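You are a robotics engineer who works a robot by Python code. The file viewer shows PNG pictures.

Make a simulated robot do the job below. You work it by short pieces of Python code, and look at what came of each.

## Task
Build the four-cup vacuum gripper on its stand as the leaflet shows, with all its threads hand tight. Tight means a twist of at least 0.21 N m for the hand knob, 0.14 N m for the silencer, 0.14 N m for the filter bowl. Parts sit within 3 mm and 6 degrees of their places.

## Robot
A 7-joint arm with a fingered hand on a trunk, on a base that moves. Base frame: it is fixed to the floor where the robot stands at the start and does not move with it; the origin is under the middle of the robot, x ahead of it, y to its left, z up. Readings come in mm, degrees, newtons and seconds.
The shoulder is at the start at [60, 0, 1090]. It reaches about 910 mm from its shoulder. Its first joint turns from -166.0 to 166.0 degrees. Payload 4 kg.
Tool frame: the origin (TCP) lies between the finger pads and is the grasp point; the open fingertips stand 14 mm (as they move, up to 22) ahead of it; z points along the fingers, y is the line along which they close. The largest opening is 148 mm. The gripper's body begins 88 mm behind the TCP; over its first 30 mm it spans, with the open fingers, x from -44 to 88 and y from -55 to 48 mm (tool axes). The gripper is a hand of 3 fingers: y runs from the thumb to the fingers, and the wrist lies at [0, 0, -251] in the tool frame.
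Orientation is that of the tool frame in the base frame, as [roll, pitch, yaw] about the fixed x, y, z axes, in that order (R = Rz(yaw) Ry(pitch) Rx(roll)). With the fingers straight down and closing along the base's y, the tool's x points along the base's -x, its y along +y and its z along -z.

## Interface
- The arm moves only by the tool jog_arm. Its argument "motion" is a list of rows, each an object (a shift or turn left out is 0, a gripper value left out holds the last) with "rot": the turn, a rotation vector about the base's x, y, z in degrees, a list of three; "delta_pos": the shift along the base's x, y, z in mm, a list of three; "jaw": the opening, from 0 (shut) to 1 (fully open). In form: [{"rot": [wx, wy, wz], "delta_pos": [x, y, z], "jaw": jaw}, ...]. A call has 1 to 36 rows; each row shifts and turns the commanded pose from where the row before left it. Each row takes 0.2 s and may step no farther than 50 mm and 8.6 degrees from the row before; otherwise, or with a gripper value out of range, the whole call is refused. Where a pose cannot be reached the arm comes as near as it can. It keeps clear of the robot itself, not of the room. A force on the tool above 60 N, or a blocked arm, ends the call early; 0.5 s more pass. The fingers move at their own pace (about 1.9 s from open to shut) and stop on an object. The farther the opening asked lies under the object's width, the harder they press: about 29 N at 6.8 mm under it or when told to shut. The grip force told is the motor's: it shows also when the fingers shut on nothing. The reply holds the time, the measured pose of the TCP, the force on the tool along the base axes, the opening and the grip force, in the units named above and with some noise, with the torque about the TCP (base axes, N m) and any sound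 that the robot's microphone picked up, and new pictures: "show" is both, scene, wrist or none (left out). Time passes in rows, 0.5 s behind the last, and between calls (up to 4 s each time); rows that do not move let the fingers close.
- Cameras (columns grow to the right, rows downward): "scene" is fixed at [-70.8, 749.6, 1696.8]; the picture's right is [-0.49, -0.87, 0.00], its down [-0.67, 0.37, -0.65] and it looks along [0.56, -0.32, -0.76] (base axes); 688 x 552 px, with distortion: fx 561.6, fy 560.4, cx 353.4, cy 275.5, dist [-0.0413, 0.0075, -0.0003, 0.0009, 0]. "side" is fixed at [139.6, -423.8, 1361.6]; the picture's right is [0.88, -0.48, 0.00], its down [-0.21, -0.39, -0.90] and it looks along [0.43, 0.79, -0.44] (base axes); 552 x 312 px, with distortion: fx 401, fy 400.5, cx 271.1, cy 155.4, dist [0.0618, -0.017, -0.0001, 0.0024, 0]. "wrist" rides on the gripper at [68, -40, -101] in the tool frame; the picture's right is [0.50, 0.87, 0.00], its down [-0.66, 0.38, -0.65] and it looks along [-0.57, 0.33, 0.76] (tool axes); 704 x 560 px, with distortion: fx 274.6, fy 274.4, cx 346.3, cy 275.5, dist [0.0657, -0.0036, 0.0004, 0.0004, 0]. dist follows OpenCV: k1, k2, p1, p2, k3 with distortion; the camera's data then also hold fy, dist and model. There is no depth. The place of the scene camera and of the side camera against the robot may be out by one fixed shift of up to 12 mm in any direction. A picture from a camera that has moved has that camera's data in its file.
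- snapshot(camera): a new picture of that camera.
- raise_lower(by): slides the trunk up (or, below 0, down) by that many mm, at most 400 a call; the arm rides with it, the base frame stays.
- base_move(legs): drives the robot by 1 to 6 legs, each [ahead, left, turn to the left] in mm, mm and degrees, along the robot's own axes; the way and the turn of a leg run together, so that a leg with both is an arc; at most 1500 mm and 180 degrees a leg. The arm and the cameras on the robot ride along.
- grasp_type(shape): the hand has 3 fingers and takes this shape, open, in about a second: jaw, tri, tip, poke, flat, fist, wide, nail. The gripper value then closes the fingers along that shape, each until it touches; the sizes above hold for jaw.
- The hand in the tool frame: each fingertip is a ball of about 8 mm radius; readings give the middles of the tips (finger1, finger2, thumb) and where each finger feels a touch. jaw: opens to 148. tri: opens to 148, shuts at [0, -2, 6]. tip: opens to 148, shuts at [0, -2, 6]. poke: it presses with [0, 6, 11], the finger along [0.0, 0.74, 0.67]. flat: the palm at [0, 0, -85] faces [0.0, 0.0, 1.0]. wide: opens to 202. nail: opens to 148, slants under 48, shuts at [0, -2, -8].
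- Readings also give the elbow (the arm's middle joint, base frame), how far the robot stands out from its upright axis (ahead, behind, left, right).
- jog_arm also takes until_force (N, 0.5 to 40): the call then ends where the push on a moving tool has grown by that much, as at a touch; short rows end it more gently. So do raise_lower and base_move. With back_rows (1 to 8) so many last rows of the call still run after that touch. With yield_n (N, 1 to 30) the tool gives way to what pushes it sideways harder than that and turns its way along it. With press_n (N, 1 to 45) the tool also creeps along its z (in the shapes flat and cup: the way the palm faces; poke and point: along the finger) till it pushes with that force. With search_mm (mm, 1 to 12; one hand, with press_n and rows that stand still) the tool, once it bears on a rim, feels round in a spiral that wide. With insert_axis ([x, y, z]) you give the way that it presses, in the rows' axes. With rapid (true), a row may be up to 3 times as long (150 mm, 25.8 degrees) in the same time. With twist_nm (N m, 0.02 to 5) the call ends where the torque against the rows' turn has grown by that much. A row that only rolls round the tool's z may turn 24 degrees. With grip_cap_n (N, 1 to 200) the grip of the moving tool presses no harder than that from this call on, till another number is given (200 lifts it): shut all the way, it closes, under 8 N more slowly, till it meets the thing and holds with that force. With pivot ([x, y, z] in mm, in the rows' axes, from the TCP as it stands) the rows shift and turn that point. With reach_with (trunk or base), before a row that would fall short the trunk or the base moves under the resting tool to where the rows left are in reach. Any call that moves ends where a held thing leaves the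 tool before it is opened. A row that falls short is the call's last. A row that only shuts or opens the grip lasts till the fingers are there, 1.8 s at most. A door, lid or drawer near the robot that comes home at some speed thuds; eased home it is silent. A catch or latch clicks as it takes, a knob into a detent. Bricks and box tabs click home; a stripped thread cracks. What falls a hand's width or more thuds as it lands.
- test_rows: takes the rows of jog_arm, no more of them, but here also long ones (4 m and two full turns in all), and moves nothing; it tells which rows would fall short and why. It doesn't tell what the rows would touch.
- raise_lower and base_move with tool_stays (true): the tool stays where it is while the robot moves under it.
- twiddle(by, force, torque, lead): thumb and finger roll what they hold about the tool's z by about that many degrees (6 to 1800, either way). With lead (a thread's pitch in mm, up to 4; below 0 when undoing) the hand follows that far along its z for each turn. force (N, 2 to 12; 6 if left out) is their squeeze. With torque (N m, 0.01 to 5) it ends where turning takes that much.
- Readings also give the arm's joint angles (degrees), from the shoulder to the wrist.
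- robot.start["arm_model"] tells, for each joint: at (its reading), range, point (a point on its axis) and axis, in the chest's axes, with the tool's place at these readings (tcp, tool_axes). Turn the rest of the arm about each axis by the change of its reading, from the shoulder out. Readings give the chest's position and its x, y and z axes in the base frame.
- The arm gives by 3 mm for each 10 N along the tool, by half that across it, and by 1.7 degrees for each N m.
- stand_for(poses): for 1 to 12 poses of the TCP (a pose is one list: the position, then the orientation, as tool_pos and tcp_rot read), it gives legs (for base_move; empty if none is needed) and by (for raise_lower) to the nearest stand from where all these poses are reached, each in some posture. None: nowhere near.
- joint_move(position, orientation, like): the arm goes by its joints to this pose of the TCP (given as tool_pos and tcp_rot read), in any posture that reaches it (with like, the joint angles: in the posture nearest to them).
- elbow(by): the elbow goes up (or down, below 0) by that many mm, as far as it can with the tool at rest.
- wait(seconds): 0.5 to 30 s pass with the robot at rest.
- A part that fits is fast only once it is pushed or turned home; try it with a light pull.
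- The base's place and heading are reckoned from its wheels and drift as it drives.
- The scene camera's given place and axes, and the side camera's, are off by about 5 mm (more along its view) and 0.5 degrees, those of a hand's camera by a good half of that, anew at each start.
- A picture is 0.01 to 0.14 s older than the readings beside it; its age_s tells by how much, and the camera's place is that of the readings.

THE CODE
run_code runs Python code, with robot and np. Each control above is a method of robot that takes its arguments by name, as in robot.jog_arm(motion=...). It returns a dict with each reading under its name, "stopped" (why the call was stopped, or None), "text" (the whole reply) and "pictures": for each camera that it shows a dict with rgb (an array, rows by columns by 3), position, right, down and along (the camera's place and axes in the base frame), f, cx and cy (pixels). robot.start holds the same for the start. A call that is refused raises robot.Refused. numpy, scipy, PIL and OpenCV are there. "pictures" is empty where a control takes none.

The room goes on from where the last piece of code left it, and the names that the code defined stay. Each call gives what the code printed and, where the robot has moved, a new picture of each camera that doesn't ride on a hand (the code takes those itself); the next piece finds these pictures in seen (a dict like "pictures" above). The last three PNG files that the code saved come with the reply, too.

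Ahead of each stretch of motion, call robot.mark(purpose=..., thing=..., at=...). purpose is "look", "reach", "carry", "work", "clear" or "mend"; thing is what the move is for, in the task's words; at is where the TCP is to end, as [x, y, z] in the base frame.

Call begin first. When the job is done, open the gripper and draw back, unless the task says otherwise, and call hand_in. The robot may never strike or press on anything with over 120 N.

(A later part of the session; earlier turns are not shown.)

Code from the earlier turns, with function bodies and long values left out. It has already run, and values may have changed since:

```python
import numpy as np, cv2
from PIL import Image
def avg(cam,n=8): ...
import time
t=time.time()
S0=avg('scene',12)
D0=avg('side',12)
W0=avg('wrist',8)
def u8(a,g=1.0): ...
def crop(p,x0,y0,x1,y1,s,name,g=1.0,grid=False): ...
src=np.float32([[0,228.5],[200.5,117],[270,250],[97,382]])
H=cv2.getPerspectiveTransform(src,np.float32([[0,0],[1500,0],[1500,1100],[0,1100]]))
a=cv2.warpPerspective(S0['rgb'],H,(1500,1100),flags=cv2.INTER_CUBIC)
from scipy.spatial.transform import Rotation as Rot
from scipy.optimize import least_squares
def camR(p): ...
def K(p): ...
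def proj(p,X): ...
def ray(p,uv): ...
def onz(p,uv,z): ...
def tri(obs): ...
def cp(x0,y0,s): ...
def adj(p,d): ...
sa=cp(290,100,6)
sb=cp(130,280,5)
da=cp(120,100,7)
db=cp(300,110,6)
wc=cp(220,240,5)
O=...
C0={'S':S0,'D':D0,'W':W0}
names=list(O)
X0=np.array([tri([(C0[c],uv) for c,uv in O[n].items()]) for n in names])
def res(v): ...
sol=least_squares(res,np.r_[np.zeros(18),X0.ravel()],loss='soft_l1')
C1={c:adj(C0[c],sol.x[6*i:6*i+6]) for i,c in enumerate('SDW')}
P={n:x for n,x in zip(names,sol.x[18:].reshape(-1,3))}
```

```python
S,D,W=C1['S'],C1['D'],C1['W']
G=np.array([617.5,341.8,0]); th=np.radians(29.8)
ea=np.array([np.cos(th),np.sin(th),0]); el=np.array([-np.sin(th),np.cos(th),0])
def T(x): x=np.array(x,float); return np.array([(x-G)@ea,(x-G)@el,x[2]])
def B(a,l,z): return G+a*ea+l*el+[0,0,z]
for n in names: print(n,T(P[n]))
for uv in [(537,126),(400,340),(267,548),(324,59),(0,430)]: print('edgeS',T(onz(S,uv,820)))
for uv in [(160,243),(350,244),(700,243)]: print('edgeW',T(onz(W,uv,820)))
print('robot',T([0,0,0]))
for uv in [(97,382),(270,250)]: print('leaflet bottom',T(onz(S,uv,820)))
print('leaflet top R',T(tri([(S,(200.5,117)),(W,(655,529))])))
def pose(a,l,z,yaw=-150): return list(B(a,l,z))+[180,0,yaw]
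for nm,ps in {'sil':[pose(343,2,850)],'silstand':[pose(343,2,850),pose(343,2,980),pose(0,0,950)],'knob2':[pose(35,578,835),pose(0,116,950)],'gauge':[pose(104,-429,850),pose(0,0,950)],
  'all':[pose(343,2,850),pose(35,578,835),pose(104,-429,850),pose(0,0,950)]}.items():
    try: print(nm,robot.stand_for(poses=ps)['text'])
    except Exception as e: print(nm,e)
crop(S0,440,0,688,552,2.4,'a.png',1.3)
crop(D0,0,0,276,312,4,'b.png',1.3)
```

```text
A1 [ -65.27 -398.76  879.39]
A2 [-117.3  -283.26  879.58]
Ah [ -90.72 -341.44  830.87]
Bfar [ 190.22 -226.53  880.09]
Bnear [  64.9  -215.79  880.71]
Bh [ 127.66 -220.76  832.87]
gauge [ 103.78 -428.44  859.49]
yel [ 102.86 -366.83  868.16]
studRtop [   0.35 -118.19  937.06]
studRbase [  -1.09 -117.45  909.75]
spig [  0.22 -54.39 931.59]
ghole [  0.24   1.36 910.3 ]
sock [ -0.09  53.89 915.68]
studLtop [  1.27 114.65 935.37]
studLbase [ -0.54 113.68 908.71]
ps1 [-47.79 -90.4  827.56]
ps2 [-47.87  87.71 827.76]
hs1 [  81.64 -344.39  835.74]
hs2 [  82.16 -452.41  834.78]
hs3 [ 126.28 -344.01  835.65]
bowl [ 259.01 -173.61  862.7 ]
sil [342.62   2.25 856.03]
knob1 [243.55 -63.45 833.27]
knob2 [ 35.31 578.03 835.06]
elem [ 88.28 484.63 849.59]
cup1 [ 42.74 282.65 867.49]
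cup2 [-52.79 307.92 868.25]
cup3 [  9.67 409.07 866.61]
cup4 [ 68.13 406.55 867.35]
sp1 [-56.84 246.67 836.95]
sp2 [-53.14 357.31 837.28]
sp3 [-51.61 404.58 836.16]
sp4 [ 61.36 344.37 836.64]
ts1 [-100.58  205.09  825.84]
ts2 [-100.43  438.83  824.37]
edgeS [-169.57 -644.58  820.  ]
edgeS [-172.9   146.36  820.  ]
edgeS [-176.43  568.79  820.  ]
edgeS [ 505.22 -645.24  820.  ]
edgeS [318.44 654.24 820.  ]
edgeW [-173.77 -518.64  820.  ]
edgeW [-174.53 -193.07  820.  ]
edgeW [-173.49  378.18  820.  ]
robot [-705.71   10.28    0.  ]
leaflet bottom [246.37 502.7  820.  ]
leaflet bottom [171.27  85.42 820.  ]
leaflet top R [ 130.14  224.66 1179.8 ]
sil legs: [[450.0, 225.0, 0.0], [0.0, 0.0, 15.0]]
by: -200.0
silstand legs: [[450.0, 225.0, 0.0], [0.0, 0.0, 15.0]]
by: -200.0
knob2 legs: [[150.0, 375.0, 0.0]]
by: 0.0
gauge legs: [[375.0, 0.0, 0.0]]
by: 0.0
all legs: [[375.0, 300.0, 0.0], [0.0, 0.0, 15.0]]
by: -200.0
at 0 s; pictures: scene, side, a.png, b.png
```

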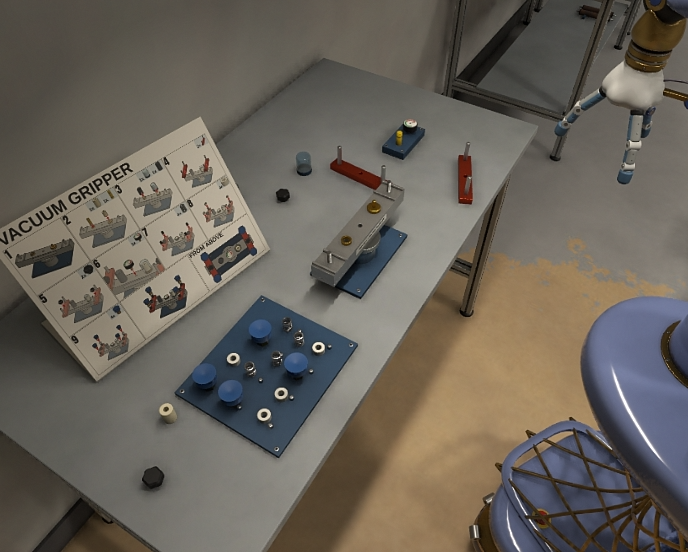

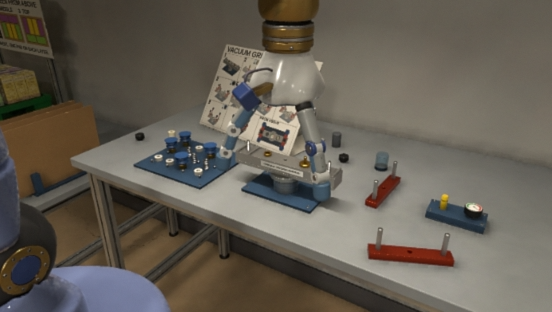

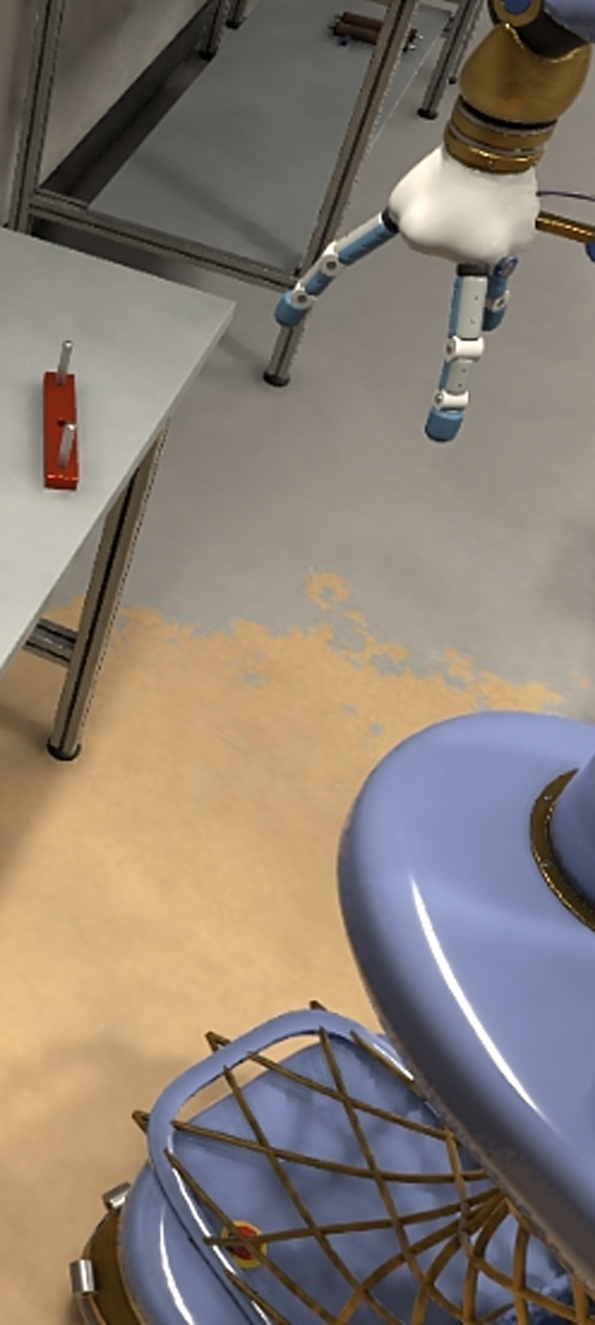

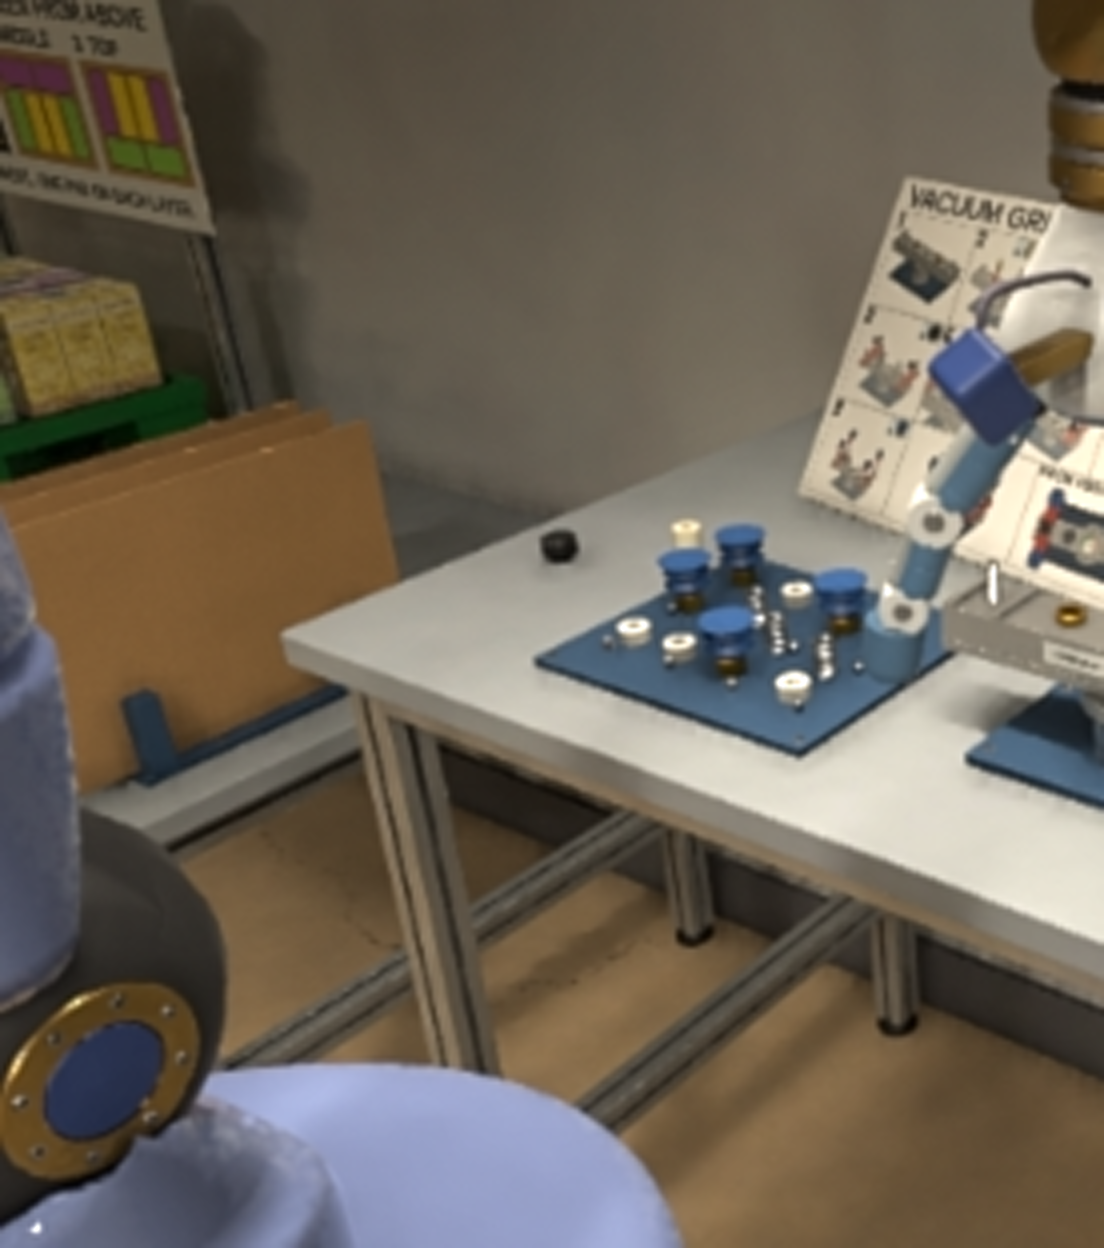

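```python
import matplotlib; matplotlib.use('Agg')
import matplotlib.pyplot as plt
a2=cp(440,0,2.4); b2=cp(0,0,4)
cs=[a2(*x) for x in [(594,724),(520,712),(440,722),(380,760),(345,820),(338,880),(352,960),(385,1030),(440,1120),(510,1210),(590,1290)]]
cd=[b2(*x) for x in [(215,1070),(330,1063),(430,1067),(520,1087),(600,1130),(655,1185),(682,1245)]]
fig,ax=plt.subplots(1,3,figsize=(18,7))
for a_,z in zip(ax,[820,880,930]):
    q=np.array([onz(S,u,z) for u in cs]); a_.plot(q[:,0],q[:,1],'r.-'); a_.plot(q[:,0],-q[:,1],'r:')
    q=np.array([onz(D,u,z) for u in cd]); a_.plot(q[:,0],q[:,1],'b.-'); a_.plot(q[:,0],-q[:,1],'b:')
    a_.set_aspect('equal'); a_.grid(); a_.set_title(z)
plt.savefig('a.png')
for uv in [(405,5),(428,35),(480,18),(378,12)]: print([onz(W,uv,z) for z in (50,150,300)])
for uv in [(472,531),(488,498),(505,465),(495,463),(570,420)]: print([onz(S,uv,z) for z in (50,150,300,450)])
crop(W0,300,0,560,120,5,'b.png',1.2)
print('leg',T(onz(S,(467,313),0)), T(onz(D,b2(695,935),0)),T(onz(D,b2(897,1025),0)))
```

```text
Traceback (most recent call last):
  File "code6", line 2, in <module>
    import matplotlib; matplotlib.use('Agg')
    ^^^^^^^^^^^^^^^^^
ModuleNotFoundError: No module named 'matplotlib'
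at 0 s; pictures: none, as the robot has not moved
```

```python
a2=cp(440,0,2.4); b2=cp(0,0,4)
cs=[a2(*x) for x in [(594,724),(520,712),(440,722),(380,760),(345,820),(338,880),(352,960),(385,1030),(440,1120),(510,1210),(590,1290)]]
cd=[b2(*x) for x in [(215,1070),(330,1063),(430,1067),(520,1087),(600,1130),(655,1185),(682,1245)]]
ims=[]
for z in [820,880,930]:
    im=np.full((800,600,3),255,np.uint8)
    f=lambda q:(int(300+q[0]),int(400-q[1]))
    for g in range(-400,401,100):
        cv2.line(im,f((g,-400)),f((g,400)),(200,200,200) if g else (0,0,0)); cv2.line(im,f((-300,g)),f((300,g)),(200,200,200) if g else (0,0,0))
    for cam,pts,col in [(S,cs,(255,0,0)),(D,cd,(0,0,255))]:
        q=np.array([onz(cam,u,z) for u in pts])
        for x in q: cv2.circle(im,f(x),4,col,-1); cv2.circle(im,f((x[0],-x[1])),3,col,1)
    ims.append(im)
Image.fromarray(np.hstack(ims)).save('a.png')
for uv in [(405,5),(428,35),(480,18),(378,12)]: print([onz(W,uv,z) for z in (50,150,300)])
for uv in [(472,531),(488,498),(505,465),(495,463),(570,420)]: print([onz(S,uv,z) for z in (50,150,300,450)])
crop(W0,300,0,560,120,5,'b.png',1.2)
print('leg',T(onz(S,(467,313),0)), T(onz(D,b2(695,935),0)),T(onz(D,b2(897,1025),0)))
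```

```text
[array([203.83,  74.33,  50.  ]), array([214.31,  63.11, 150.  ]), array([230.02,  46.27, 300.  ])]
[array([218.3 , 177.19,  50.  ]), array([227.54, 157.18, 150.  ]), array([241.4 , 127.18, 300.  ])]
[array([116.1 , 288.59,  50.  ]), array([134.06, 259.08, 150.  ]), array([161.  , 214.81, 300.  ])]
[array([254.5 ,  12.98,  50.  ]), array([260.65,   6.99, 150.  ]), array([269.87,  -1.99, 300.  ])]
[array([162.97, 231.54,  50.  ]), array([148.83, 262.81, 150.  ]), array([127.61, 309.72, 300.  ]), array([106.4 , 356.62, 450.  ])]
[array([213.89, 135.79,  50.  ]), array([196.65, 172.87, 150.  ]), array([170.8, 228.5, 300. ]), array([144.95, 284.12, 450.  ])]
[array([266.93,  30.19,  50.  ]), array([246.48,  73.69, 150.  ]), array([215.8 , 138.93, 300.  ]), array([185.12, 204.17, 450.  ])]
[array([286.81,  52.49,  50.  ]), array([265.15,  94.63, 150.  ]), array([232.66, 157.84, 300.  ]), array([200.17, 221.05, 450.  ])]
[array([ 279.4 , -243.61,   50.  ]), array([ 258.19, -183.5 ,  150.  ]), array([226.37, -93.33, 300.  ]), array([194.56,  -3.15, 450.  ])]
leg [-124.45 -600.81    0.  ] [464.02 950.9    0.  ] [459.84 600.41   0.  ]
at 0 s; pictures: a.png, b.png
```

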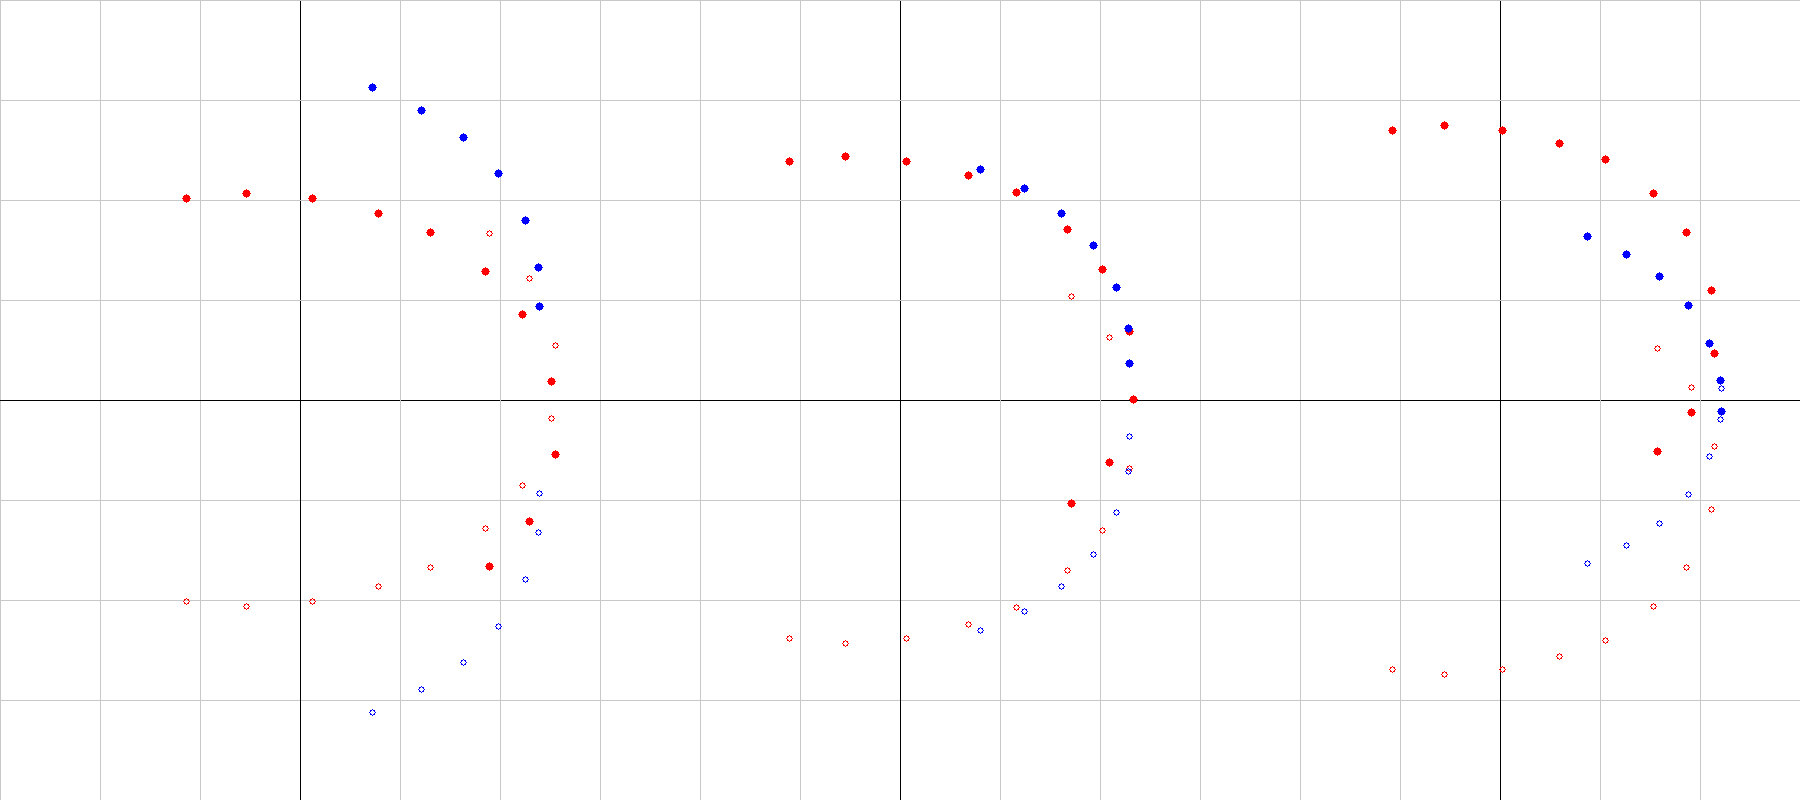

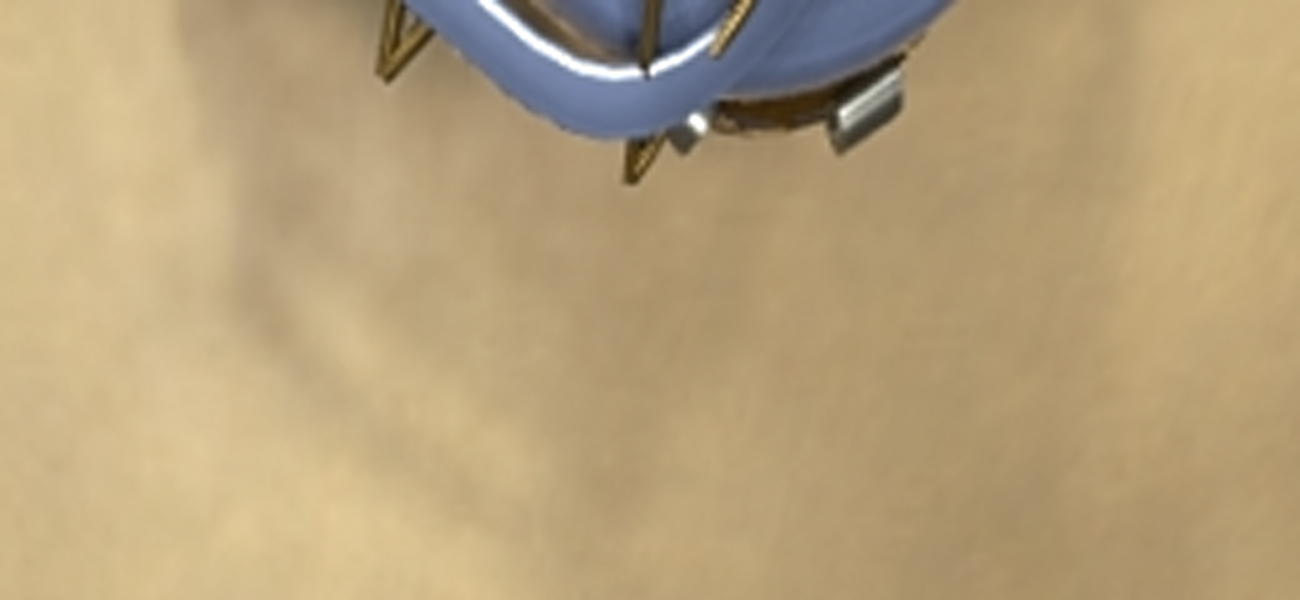

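```python
crop(S0,560,280,688,552,5,'a.png',1.3)
crop(S0,460,400,688,552,6,'b.png',1.3)
am=robot.start['arm_model']
AT=np.array(am['at']);PT=np.array(am['point']);AX=np.array(am['axis']);AX/=np.linalg.norm(AX,axis=1)[:,None];RG=np.array(am['range'])
TA=np.array(am['tool_axes']).T; TC=np.array(am['tcp'])
def fk(q):
    R=np.eye(3);t=np.zeros(3);pts=[]
    for i in range(7):
        Ri=Rot.from_rotvec(AX[i]*np.radians(q[i]-AT[i])).as_matrix()
        pts.append(R@PT[i]+t)
        t=t+R@(PT[i]-Ri@PT[i]); R=R@Ri
    return R@TC+t,R@TA,np.array(pts)
for e in [2,5,10,15,20,30,40,60,110,130,147]:
    q=AT.copy();q[3]=e; print(e,np.linalg.norm(fk(q)[2][5]-PT[1]))
print(fk(np.zeros(7)))
```

```text
2 661.1446966990445
5 662.5271494336463
10 663.8222777023797
15 663.8542756982539
20 662.6230824398664
30 656.3829107511737
40 645.1493115737317
60 608.0816585948435
110 438.46529187683194
130 345.27236647671947
147 257.7345749514386
(array([ 59.97,  -0.2 , 910.87]), array([[ 0., -1.,  0.],
       [ 1.,  0., -0.],
       [ 0.,  0.,  1.]]), array([[  60.  ,   -0.1 , -161.7 ],
       [  60.01,   -0.1 ,    0.2 ],
       [  60.02,   -0.13,  101.19],
       [  96.47,   -0.1 ,  336.78],
       [  59.9 ,   -0.11,  440.29],
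       [  59.96,   -0.14,  660.17],
       [  59.98,   -0.14,  730.17]]))
at 0 s; pictures: a.png, b.png
```

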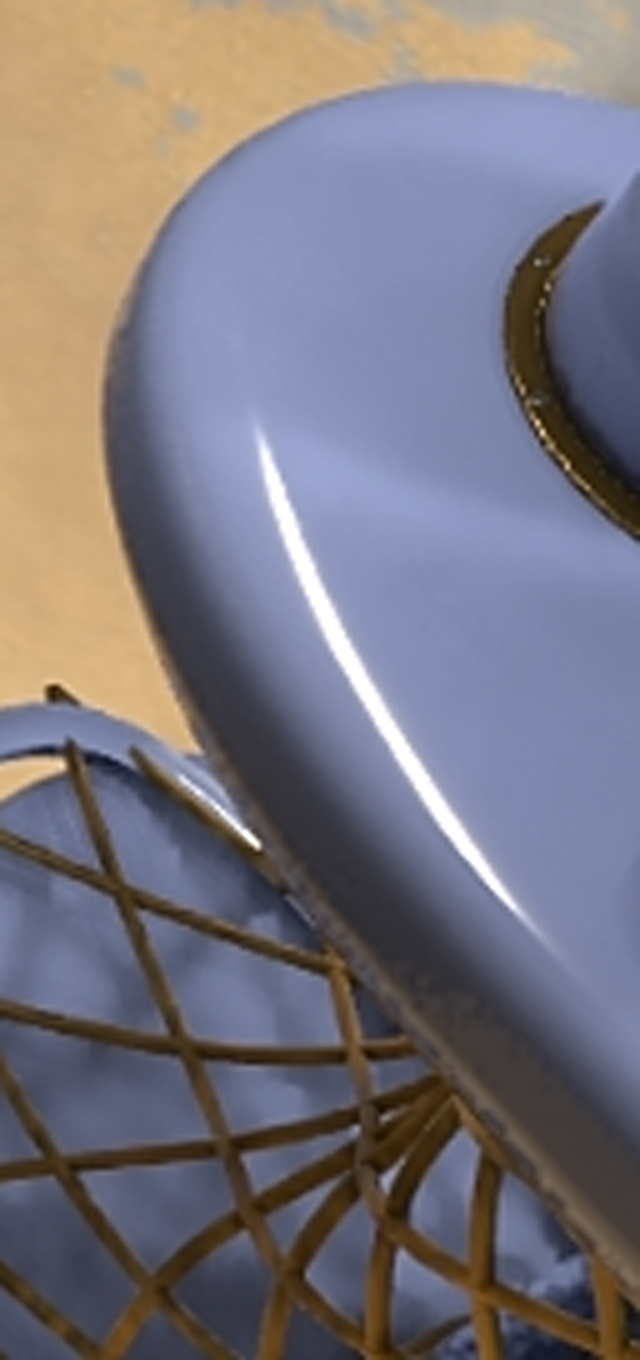

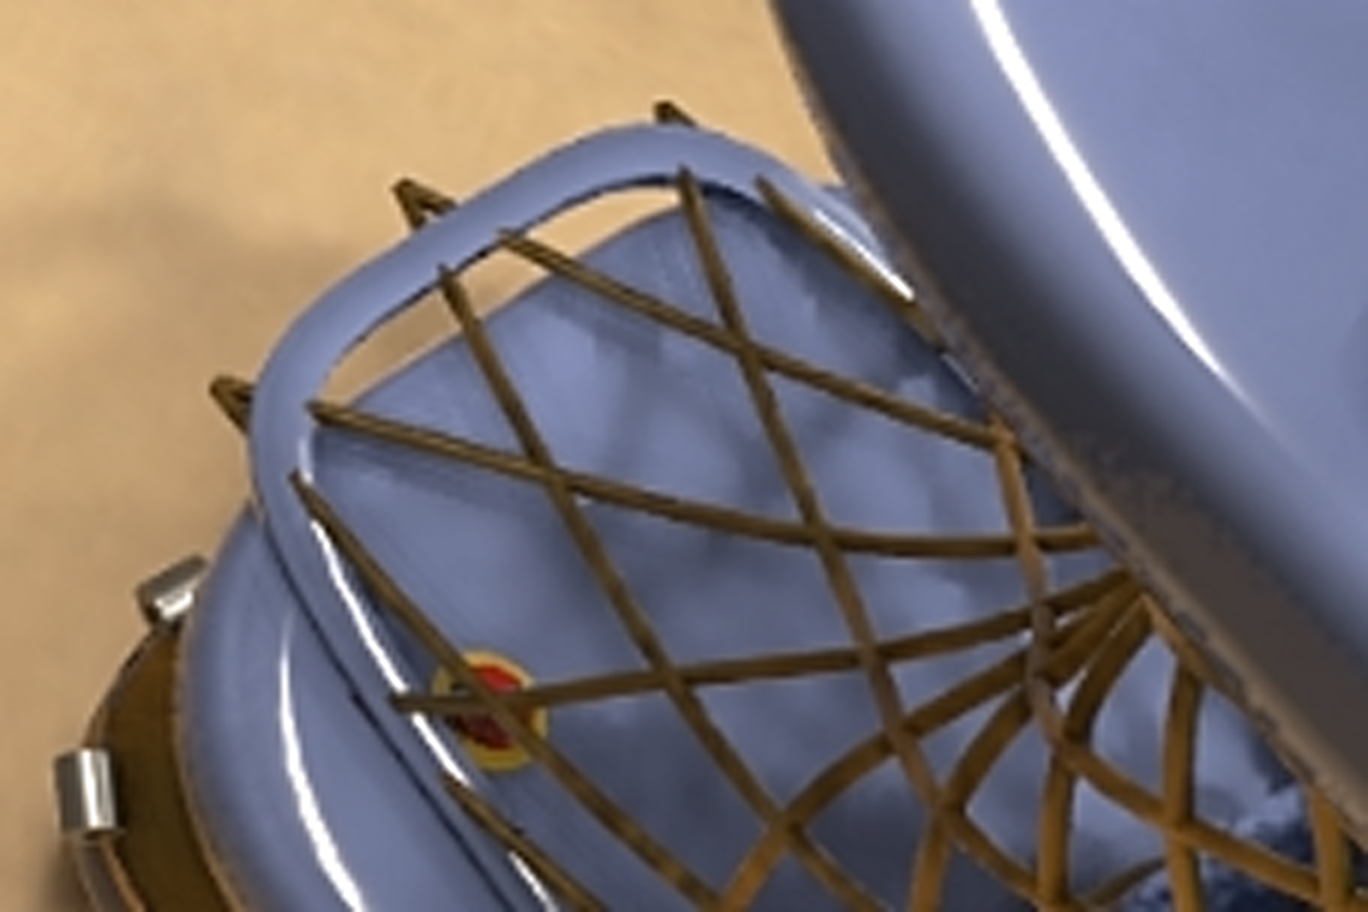

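```python
a3=cp(560,280,5)
ring=[a3(*x) for x in [(600,203),(545,228),(510,280),(503,330),(515,405),(560,475),(635,540)]]
for z in range(820,981,20):
    q=np.array([onz(S,u,z) for u in ring])[:,:2]
    A=np.c_[2*q,np.ones(len(q))]; c=np.linalg.lstsq(A,(q**2).sum(1),rcond=None)[0]
    print(z,c[:2],np.sqrt(c[2]+c[0]**2+c[1]**2))
crop(D0,0,200,200,312,7,'a.png',1.3)
```

```text
820 [ 76.54 -94.61] 91.41109498396962
840 [ 73.2  -75.43] 89.3268920989717
860 [ 69.86 -56.25] 87.24268921397395
880 [ 66.52 -37.07] 85.15848632897601
900 [ 63.18 -17.89] 83.07428344397842
920 [59.84  1.29] 80.99008055898076
940 [56.5  20.47] 78.90587767398321
960 [53.15 39.65] 76.82167478898619
980 [49.81 58.83] 74.73747190398784
at 0 s; pictures: a.png
```

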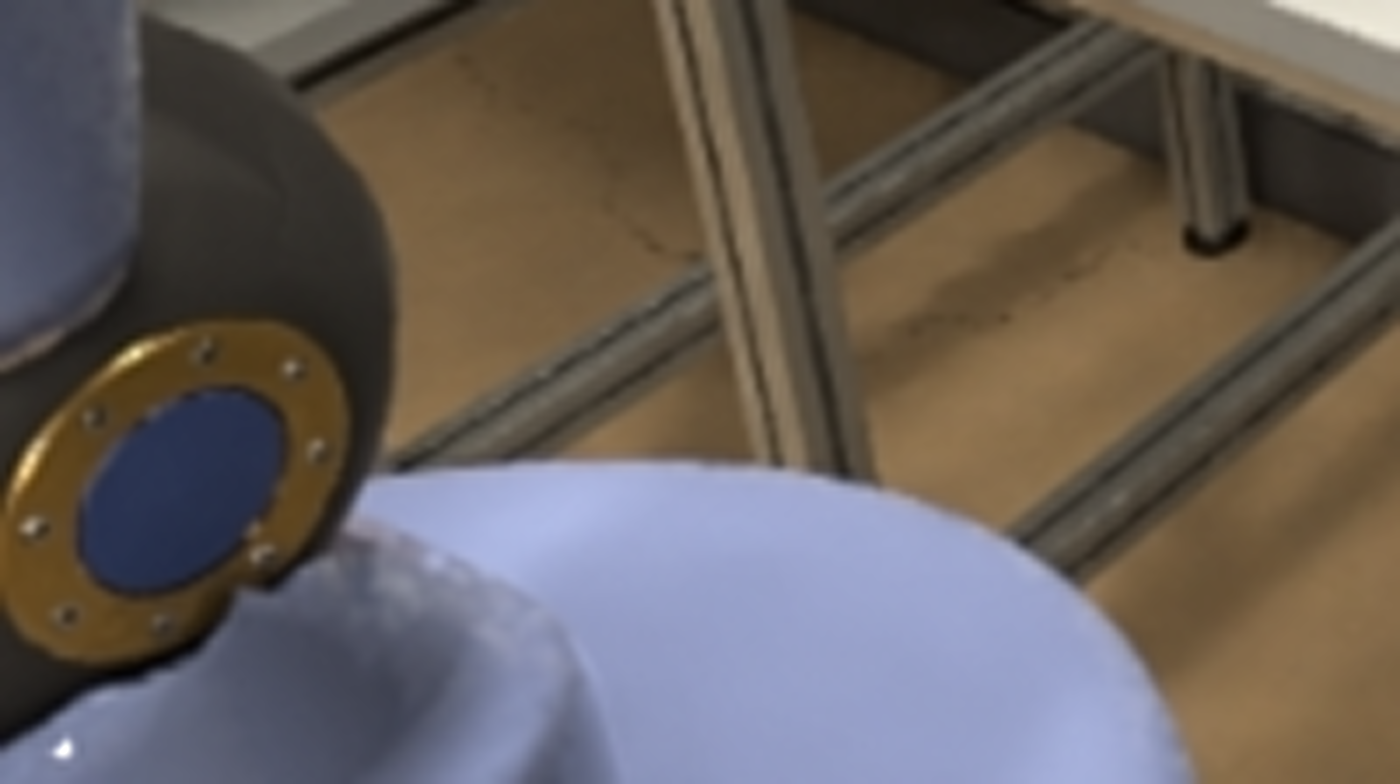

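```python
LOG=[]
def show(r,keys=('stopped','time_s','tool_pos','tcp_rot','ft_force','wrist_torque','width','grasp_force','joint angles')):
    global last
    last=r; LOG.append({k:v for k,v in r.items() if k!='pictures'})
    print(r['text'])
    return r
tgt=B(-442,25,0)
d=tgt[:2]-np.array([-2.4,-0.1]); turn=29.9
h=np.radians(turn/2); v=Rot.from_euler('z',-h).apply(np.r_[d,0])/(np.sin(h)/h)
print(tgt,v)
robot.mark(purpose='reach',thing='work table with the stand',at=list(B(-442+398,25-18,1121)))
r=show(robot.base_move(legs=[[float(v[0]),float(v[1]),turn]]))
print({k:v for k,v in r['pictures']['scene'].items() if k!='rgb'})
W1=avg('wrist',4); Image.fromarray(u8(W1['rgb'])).resize((1408,1120),Image.BICUBIC).save('w.png')
```

```text
[221.52 143.83   0.  ] [256.37  82.22   0.  ]
time_s: 2.6
tool_pos: [587.2, 308.3, 1121.0]
tcp_rot: [-179.9, 0.0, -151.9]
ft_force: [0.6, -0.4, 0.1]
wrist_torque: [-0.03, -0.01, 0.0]
width: 147.7
grasp_force: 0.0
shape: jaw
fingertips: [[71.3, 41.5, 6.1], [-71.5, 41.6, 5.3], [-0.2, -81.9, 6.5]]
joint angles: [-33.1, -4.4, -34.2, 110.0, -2.6, 73.6, -90.3]
elbow: [304.6, 161.1, 1428.7]
trunk travel left (down, up): [-525.0, 65.0]
robot x, y, heading: [228.0, 137.4, 28.1]
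stands out: [479.0, 324.0, 339.0, 323.0]
chest position: [230.8, 138.6, 1089.7]
chest axes: [[0.8825, 0.4703, -0.0003], [-0.4703, 0.8825, -0.0001], [0.0002, 0.0002, 1.0]]
{'position': array([ -70.8,  749.7, 1696.8]), 'right': array([-0.49, -0.87,  0.  ]), 'down': array([-0.67,  0.37, -0.65]), 'along': array([ 0.56, -0.32, -0.76]), 'f': 561.6, 'cx': 353.4, 'cy': 275.5, 'fy': 560.4, 'dist': array([-0.04,  0.01, -0.  ,  0.  ,  0.  ]), 'model': 'radial', 'age_s': 0.089}
at 3 s; pictures: scene, side, w.png
```

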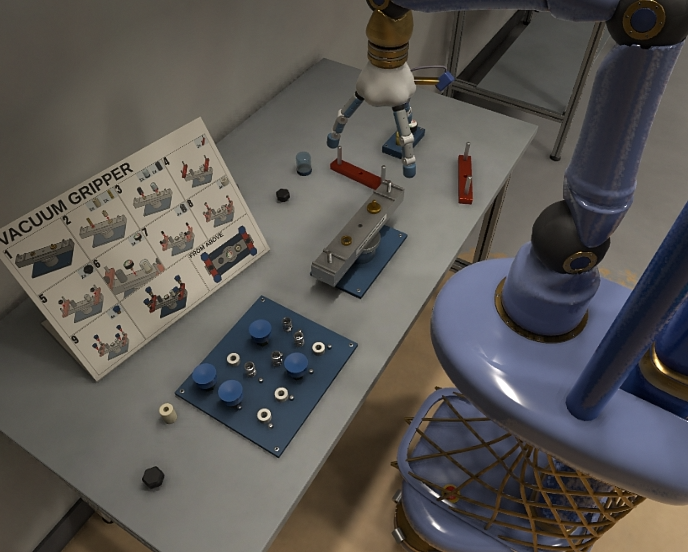

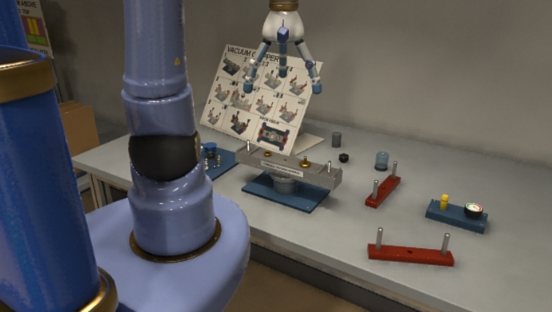

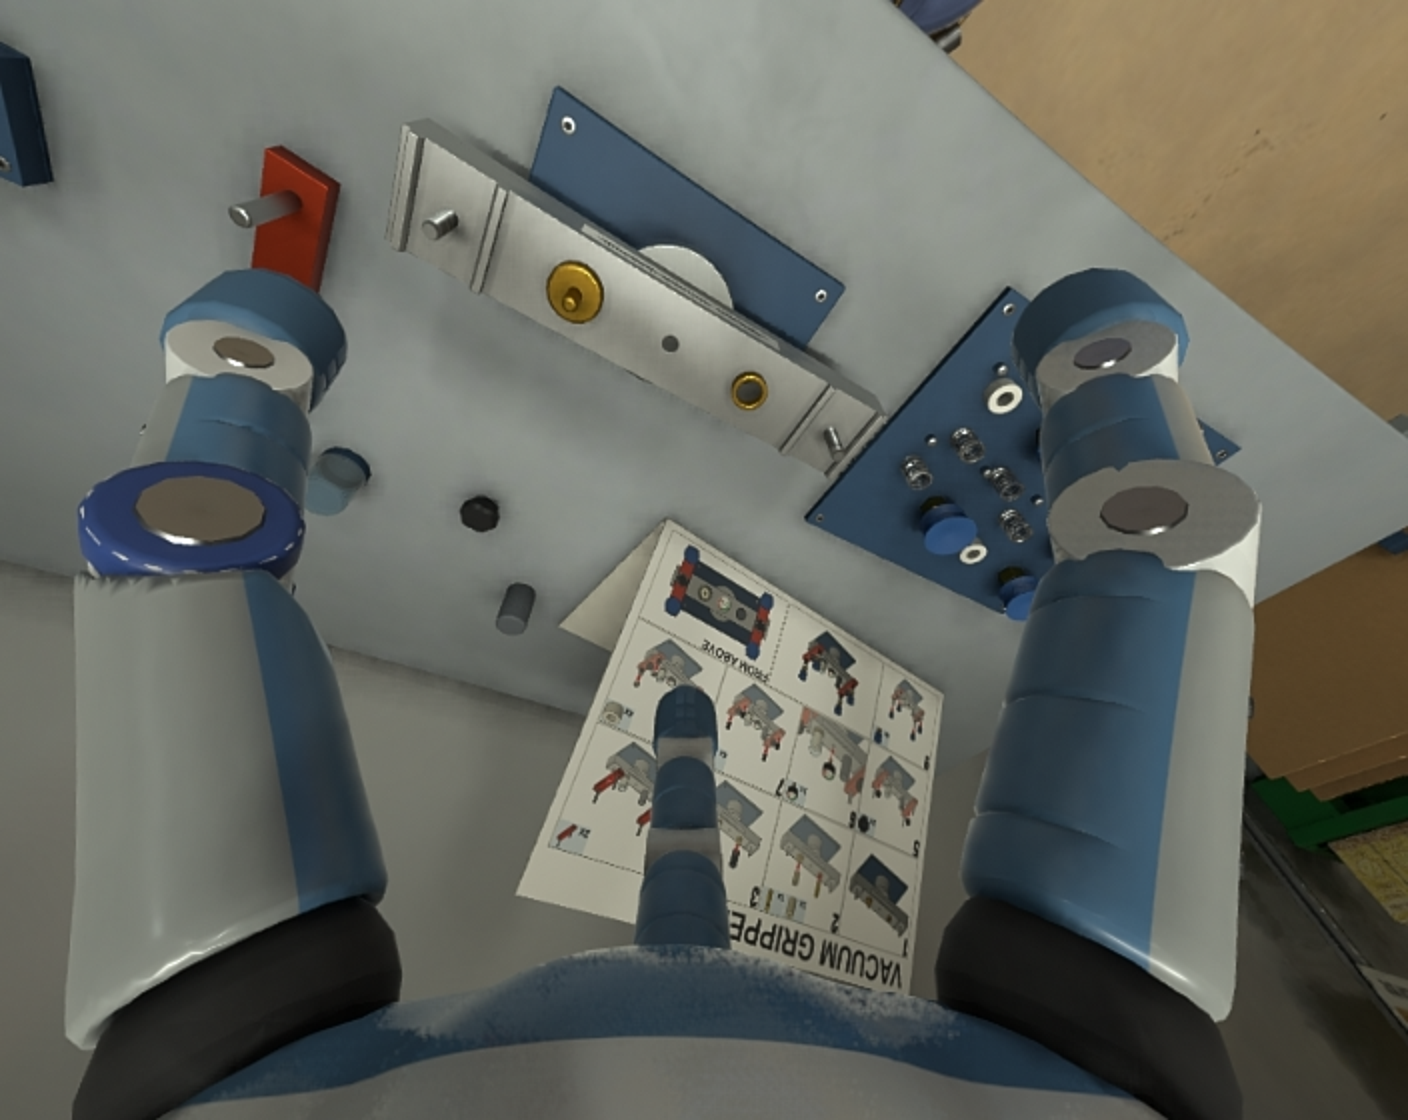

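```python
S1=avg('scene',4); D1=avg('side',4)
crop(S1,380,240,688,552,4,'a.png',1.4)
crop(D1,60,160,290,312,6,'b.png',1.4)
```

```text
at 3 s; pictures: a.png, b.png
```

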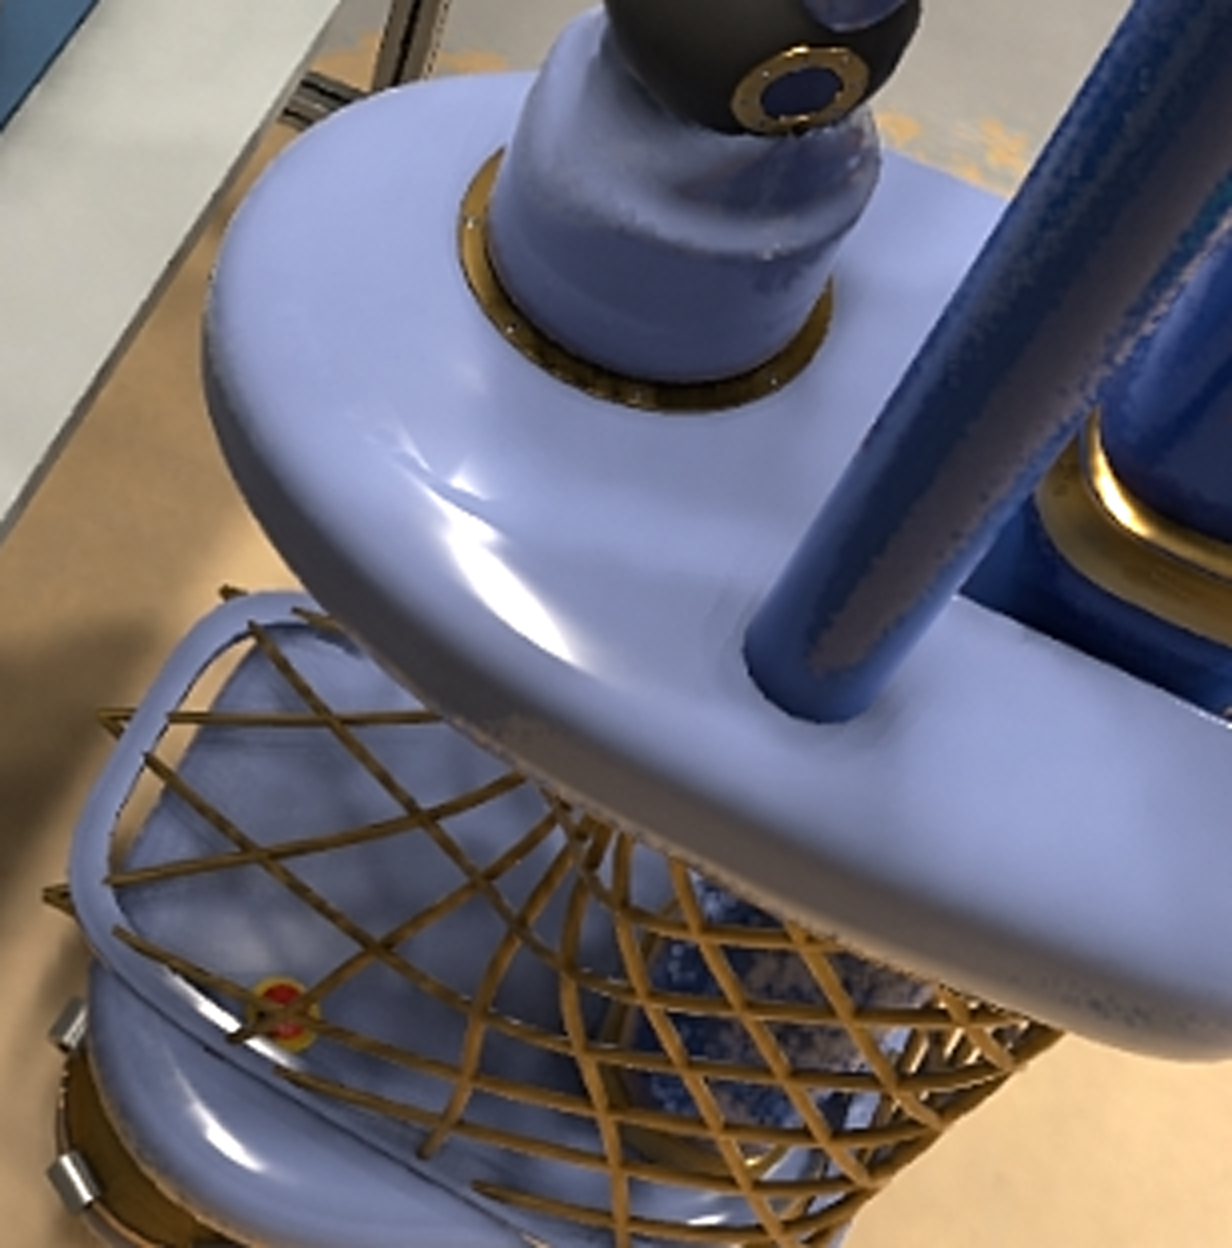

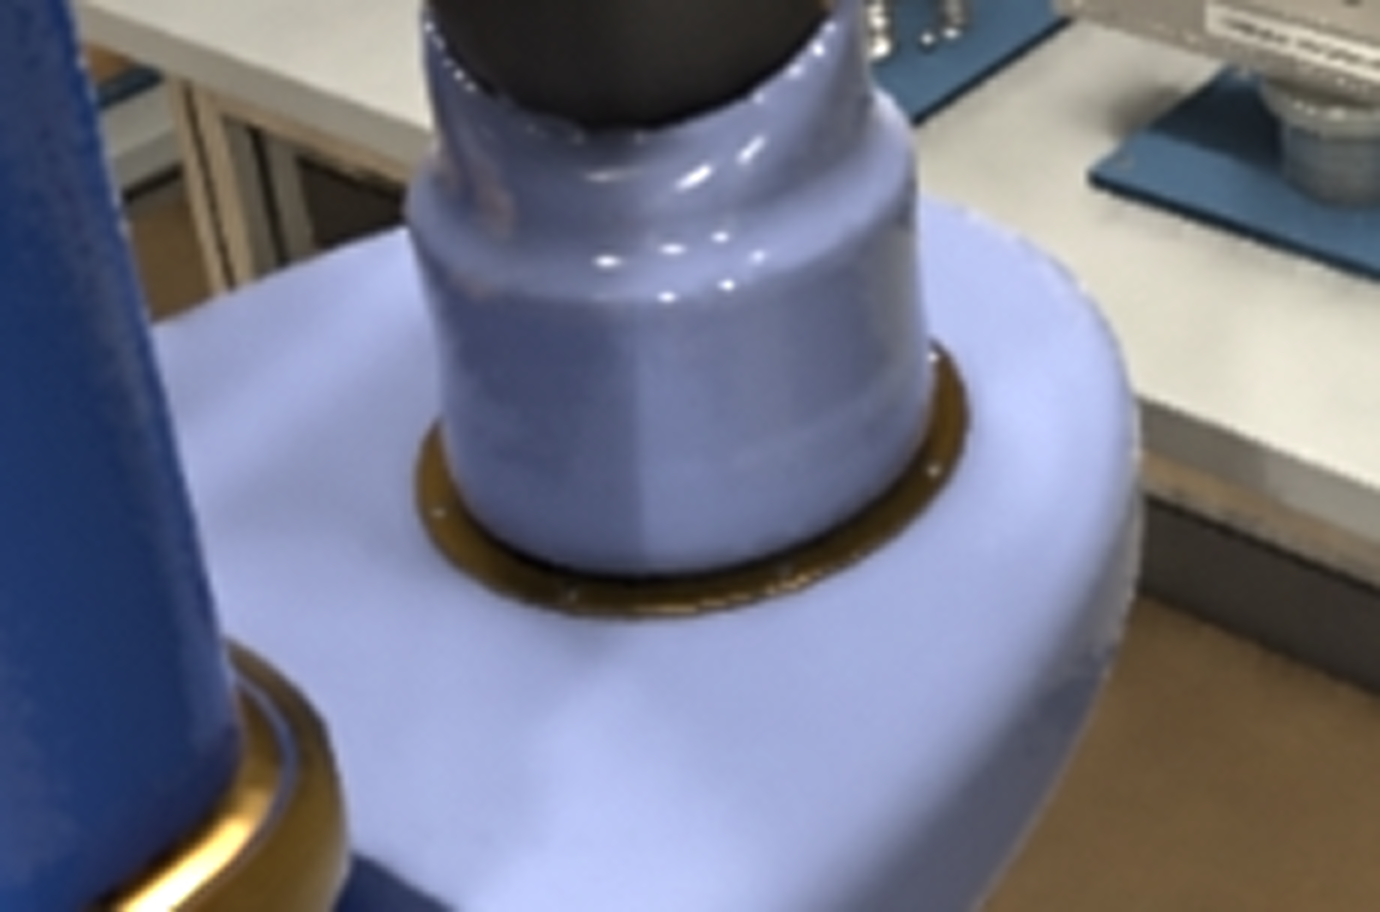

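```python
a4=cp(380,240,4); b4=cp(60,160,6)
cs1=[a4(*x) for x in [(1005,200),(885,150),(535,72),(440,76),(330,118),(240,200),(203,330),(215,430),(280,560),(400,690),(560,795),(780,912),(1060,1028),(1190,1062)]]
cd1=[b4(*x) for x in [(152,325),(280,272),(405,226),(920,195),(1030,245),(1110,330),(1140,420),(1140,580),(1110,680),(1050,795),(975,910)]]
def torob(q,x,y,h): return Rot.from_euler('z',-h,degrees=True).apply(q-np.array([x,y,0]))
ims=[]
for z in [910,870,830,790]:
    im=np.full((700,600,3),255,np.uint8)
    f=lambda q:(int(300+q[0]),int(350-q[1]))
    for g in range(-400,401,100):
        cv2.line(im,f((g,-400)),f((g,400)),(200,200,200) if g else (0,0,0)); cv2.line(im,f((-300,g)),f((300,g)),(200,200,200) if g else (0,0,0))
    for cam,pts,col,ps in [(S,cs,(255,0,0),(0,0,0)),(D,cd,(0,0,255),(0,0,0)),(S,cs1,(255,150,0),(230.8,138.6,28.1)),(D,cd1,(0,170,0),(230.8,138.6,28.1))]:
        q=torob(np.array([onz(cam,u,z) for u in pts]),*ps)
        for x in q: cv2.circle(im,f(x),4,col,-1)
        cv2.polylines(im,[np.array([f(x) for x in q])],False,col,1)
    cv2.putText(im,str(z),(20,30),0,1,(0,0,0))
    ims.append(im)
Image.fromarray(np.vstack([np.hstack(ims[:2]),np.hstack(ims[2:])])).save('a.png')
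```

```text
at 3 s; pictures: a.png
```

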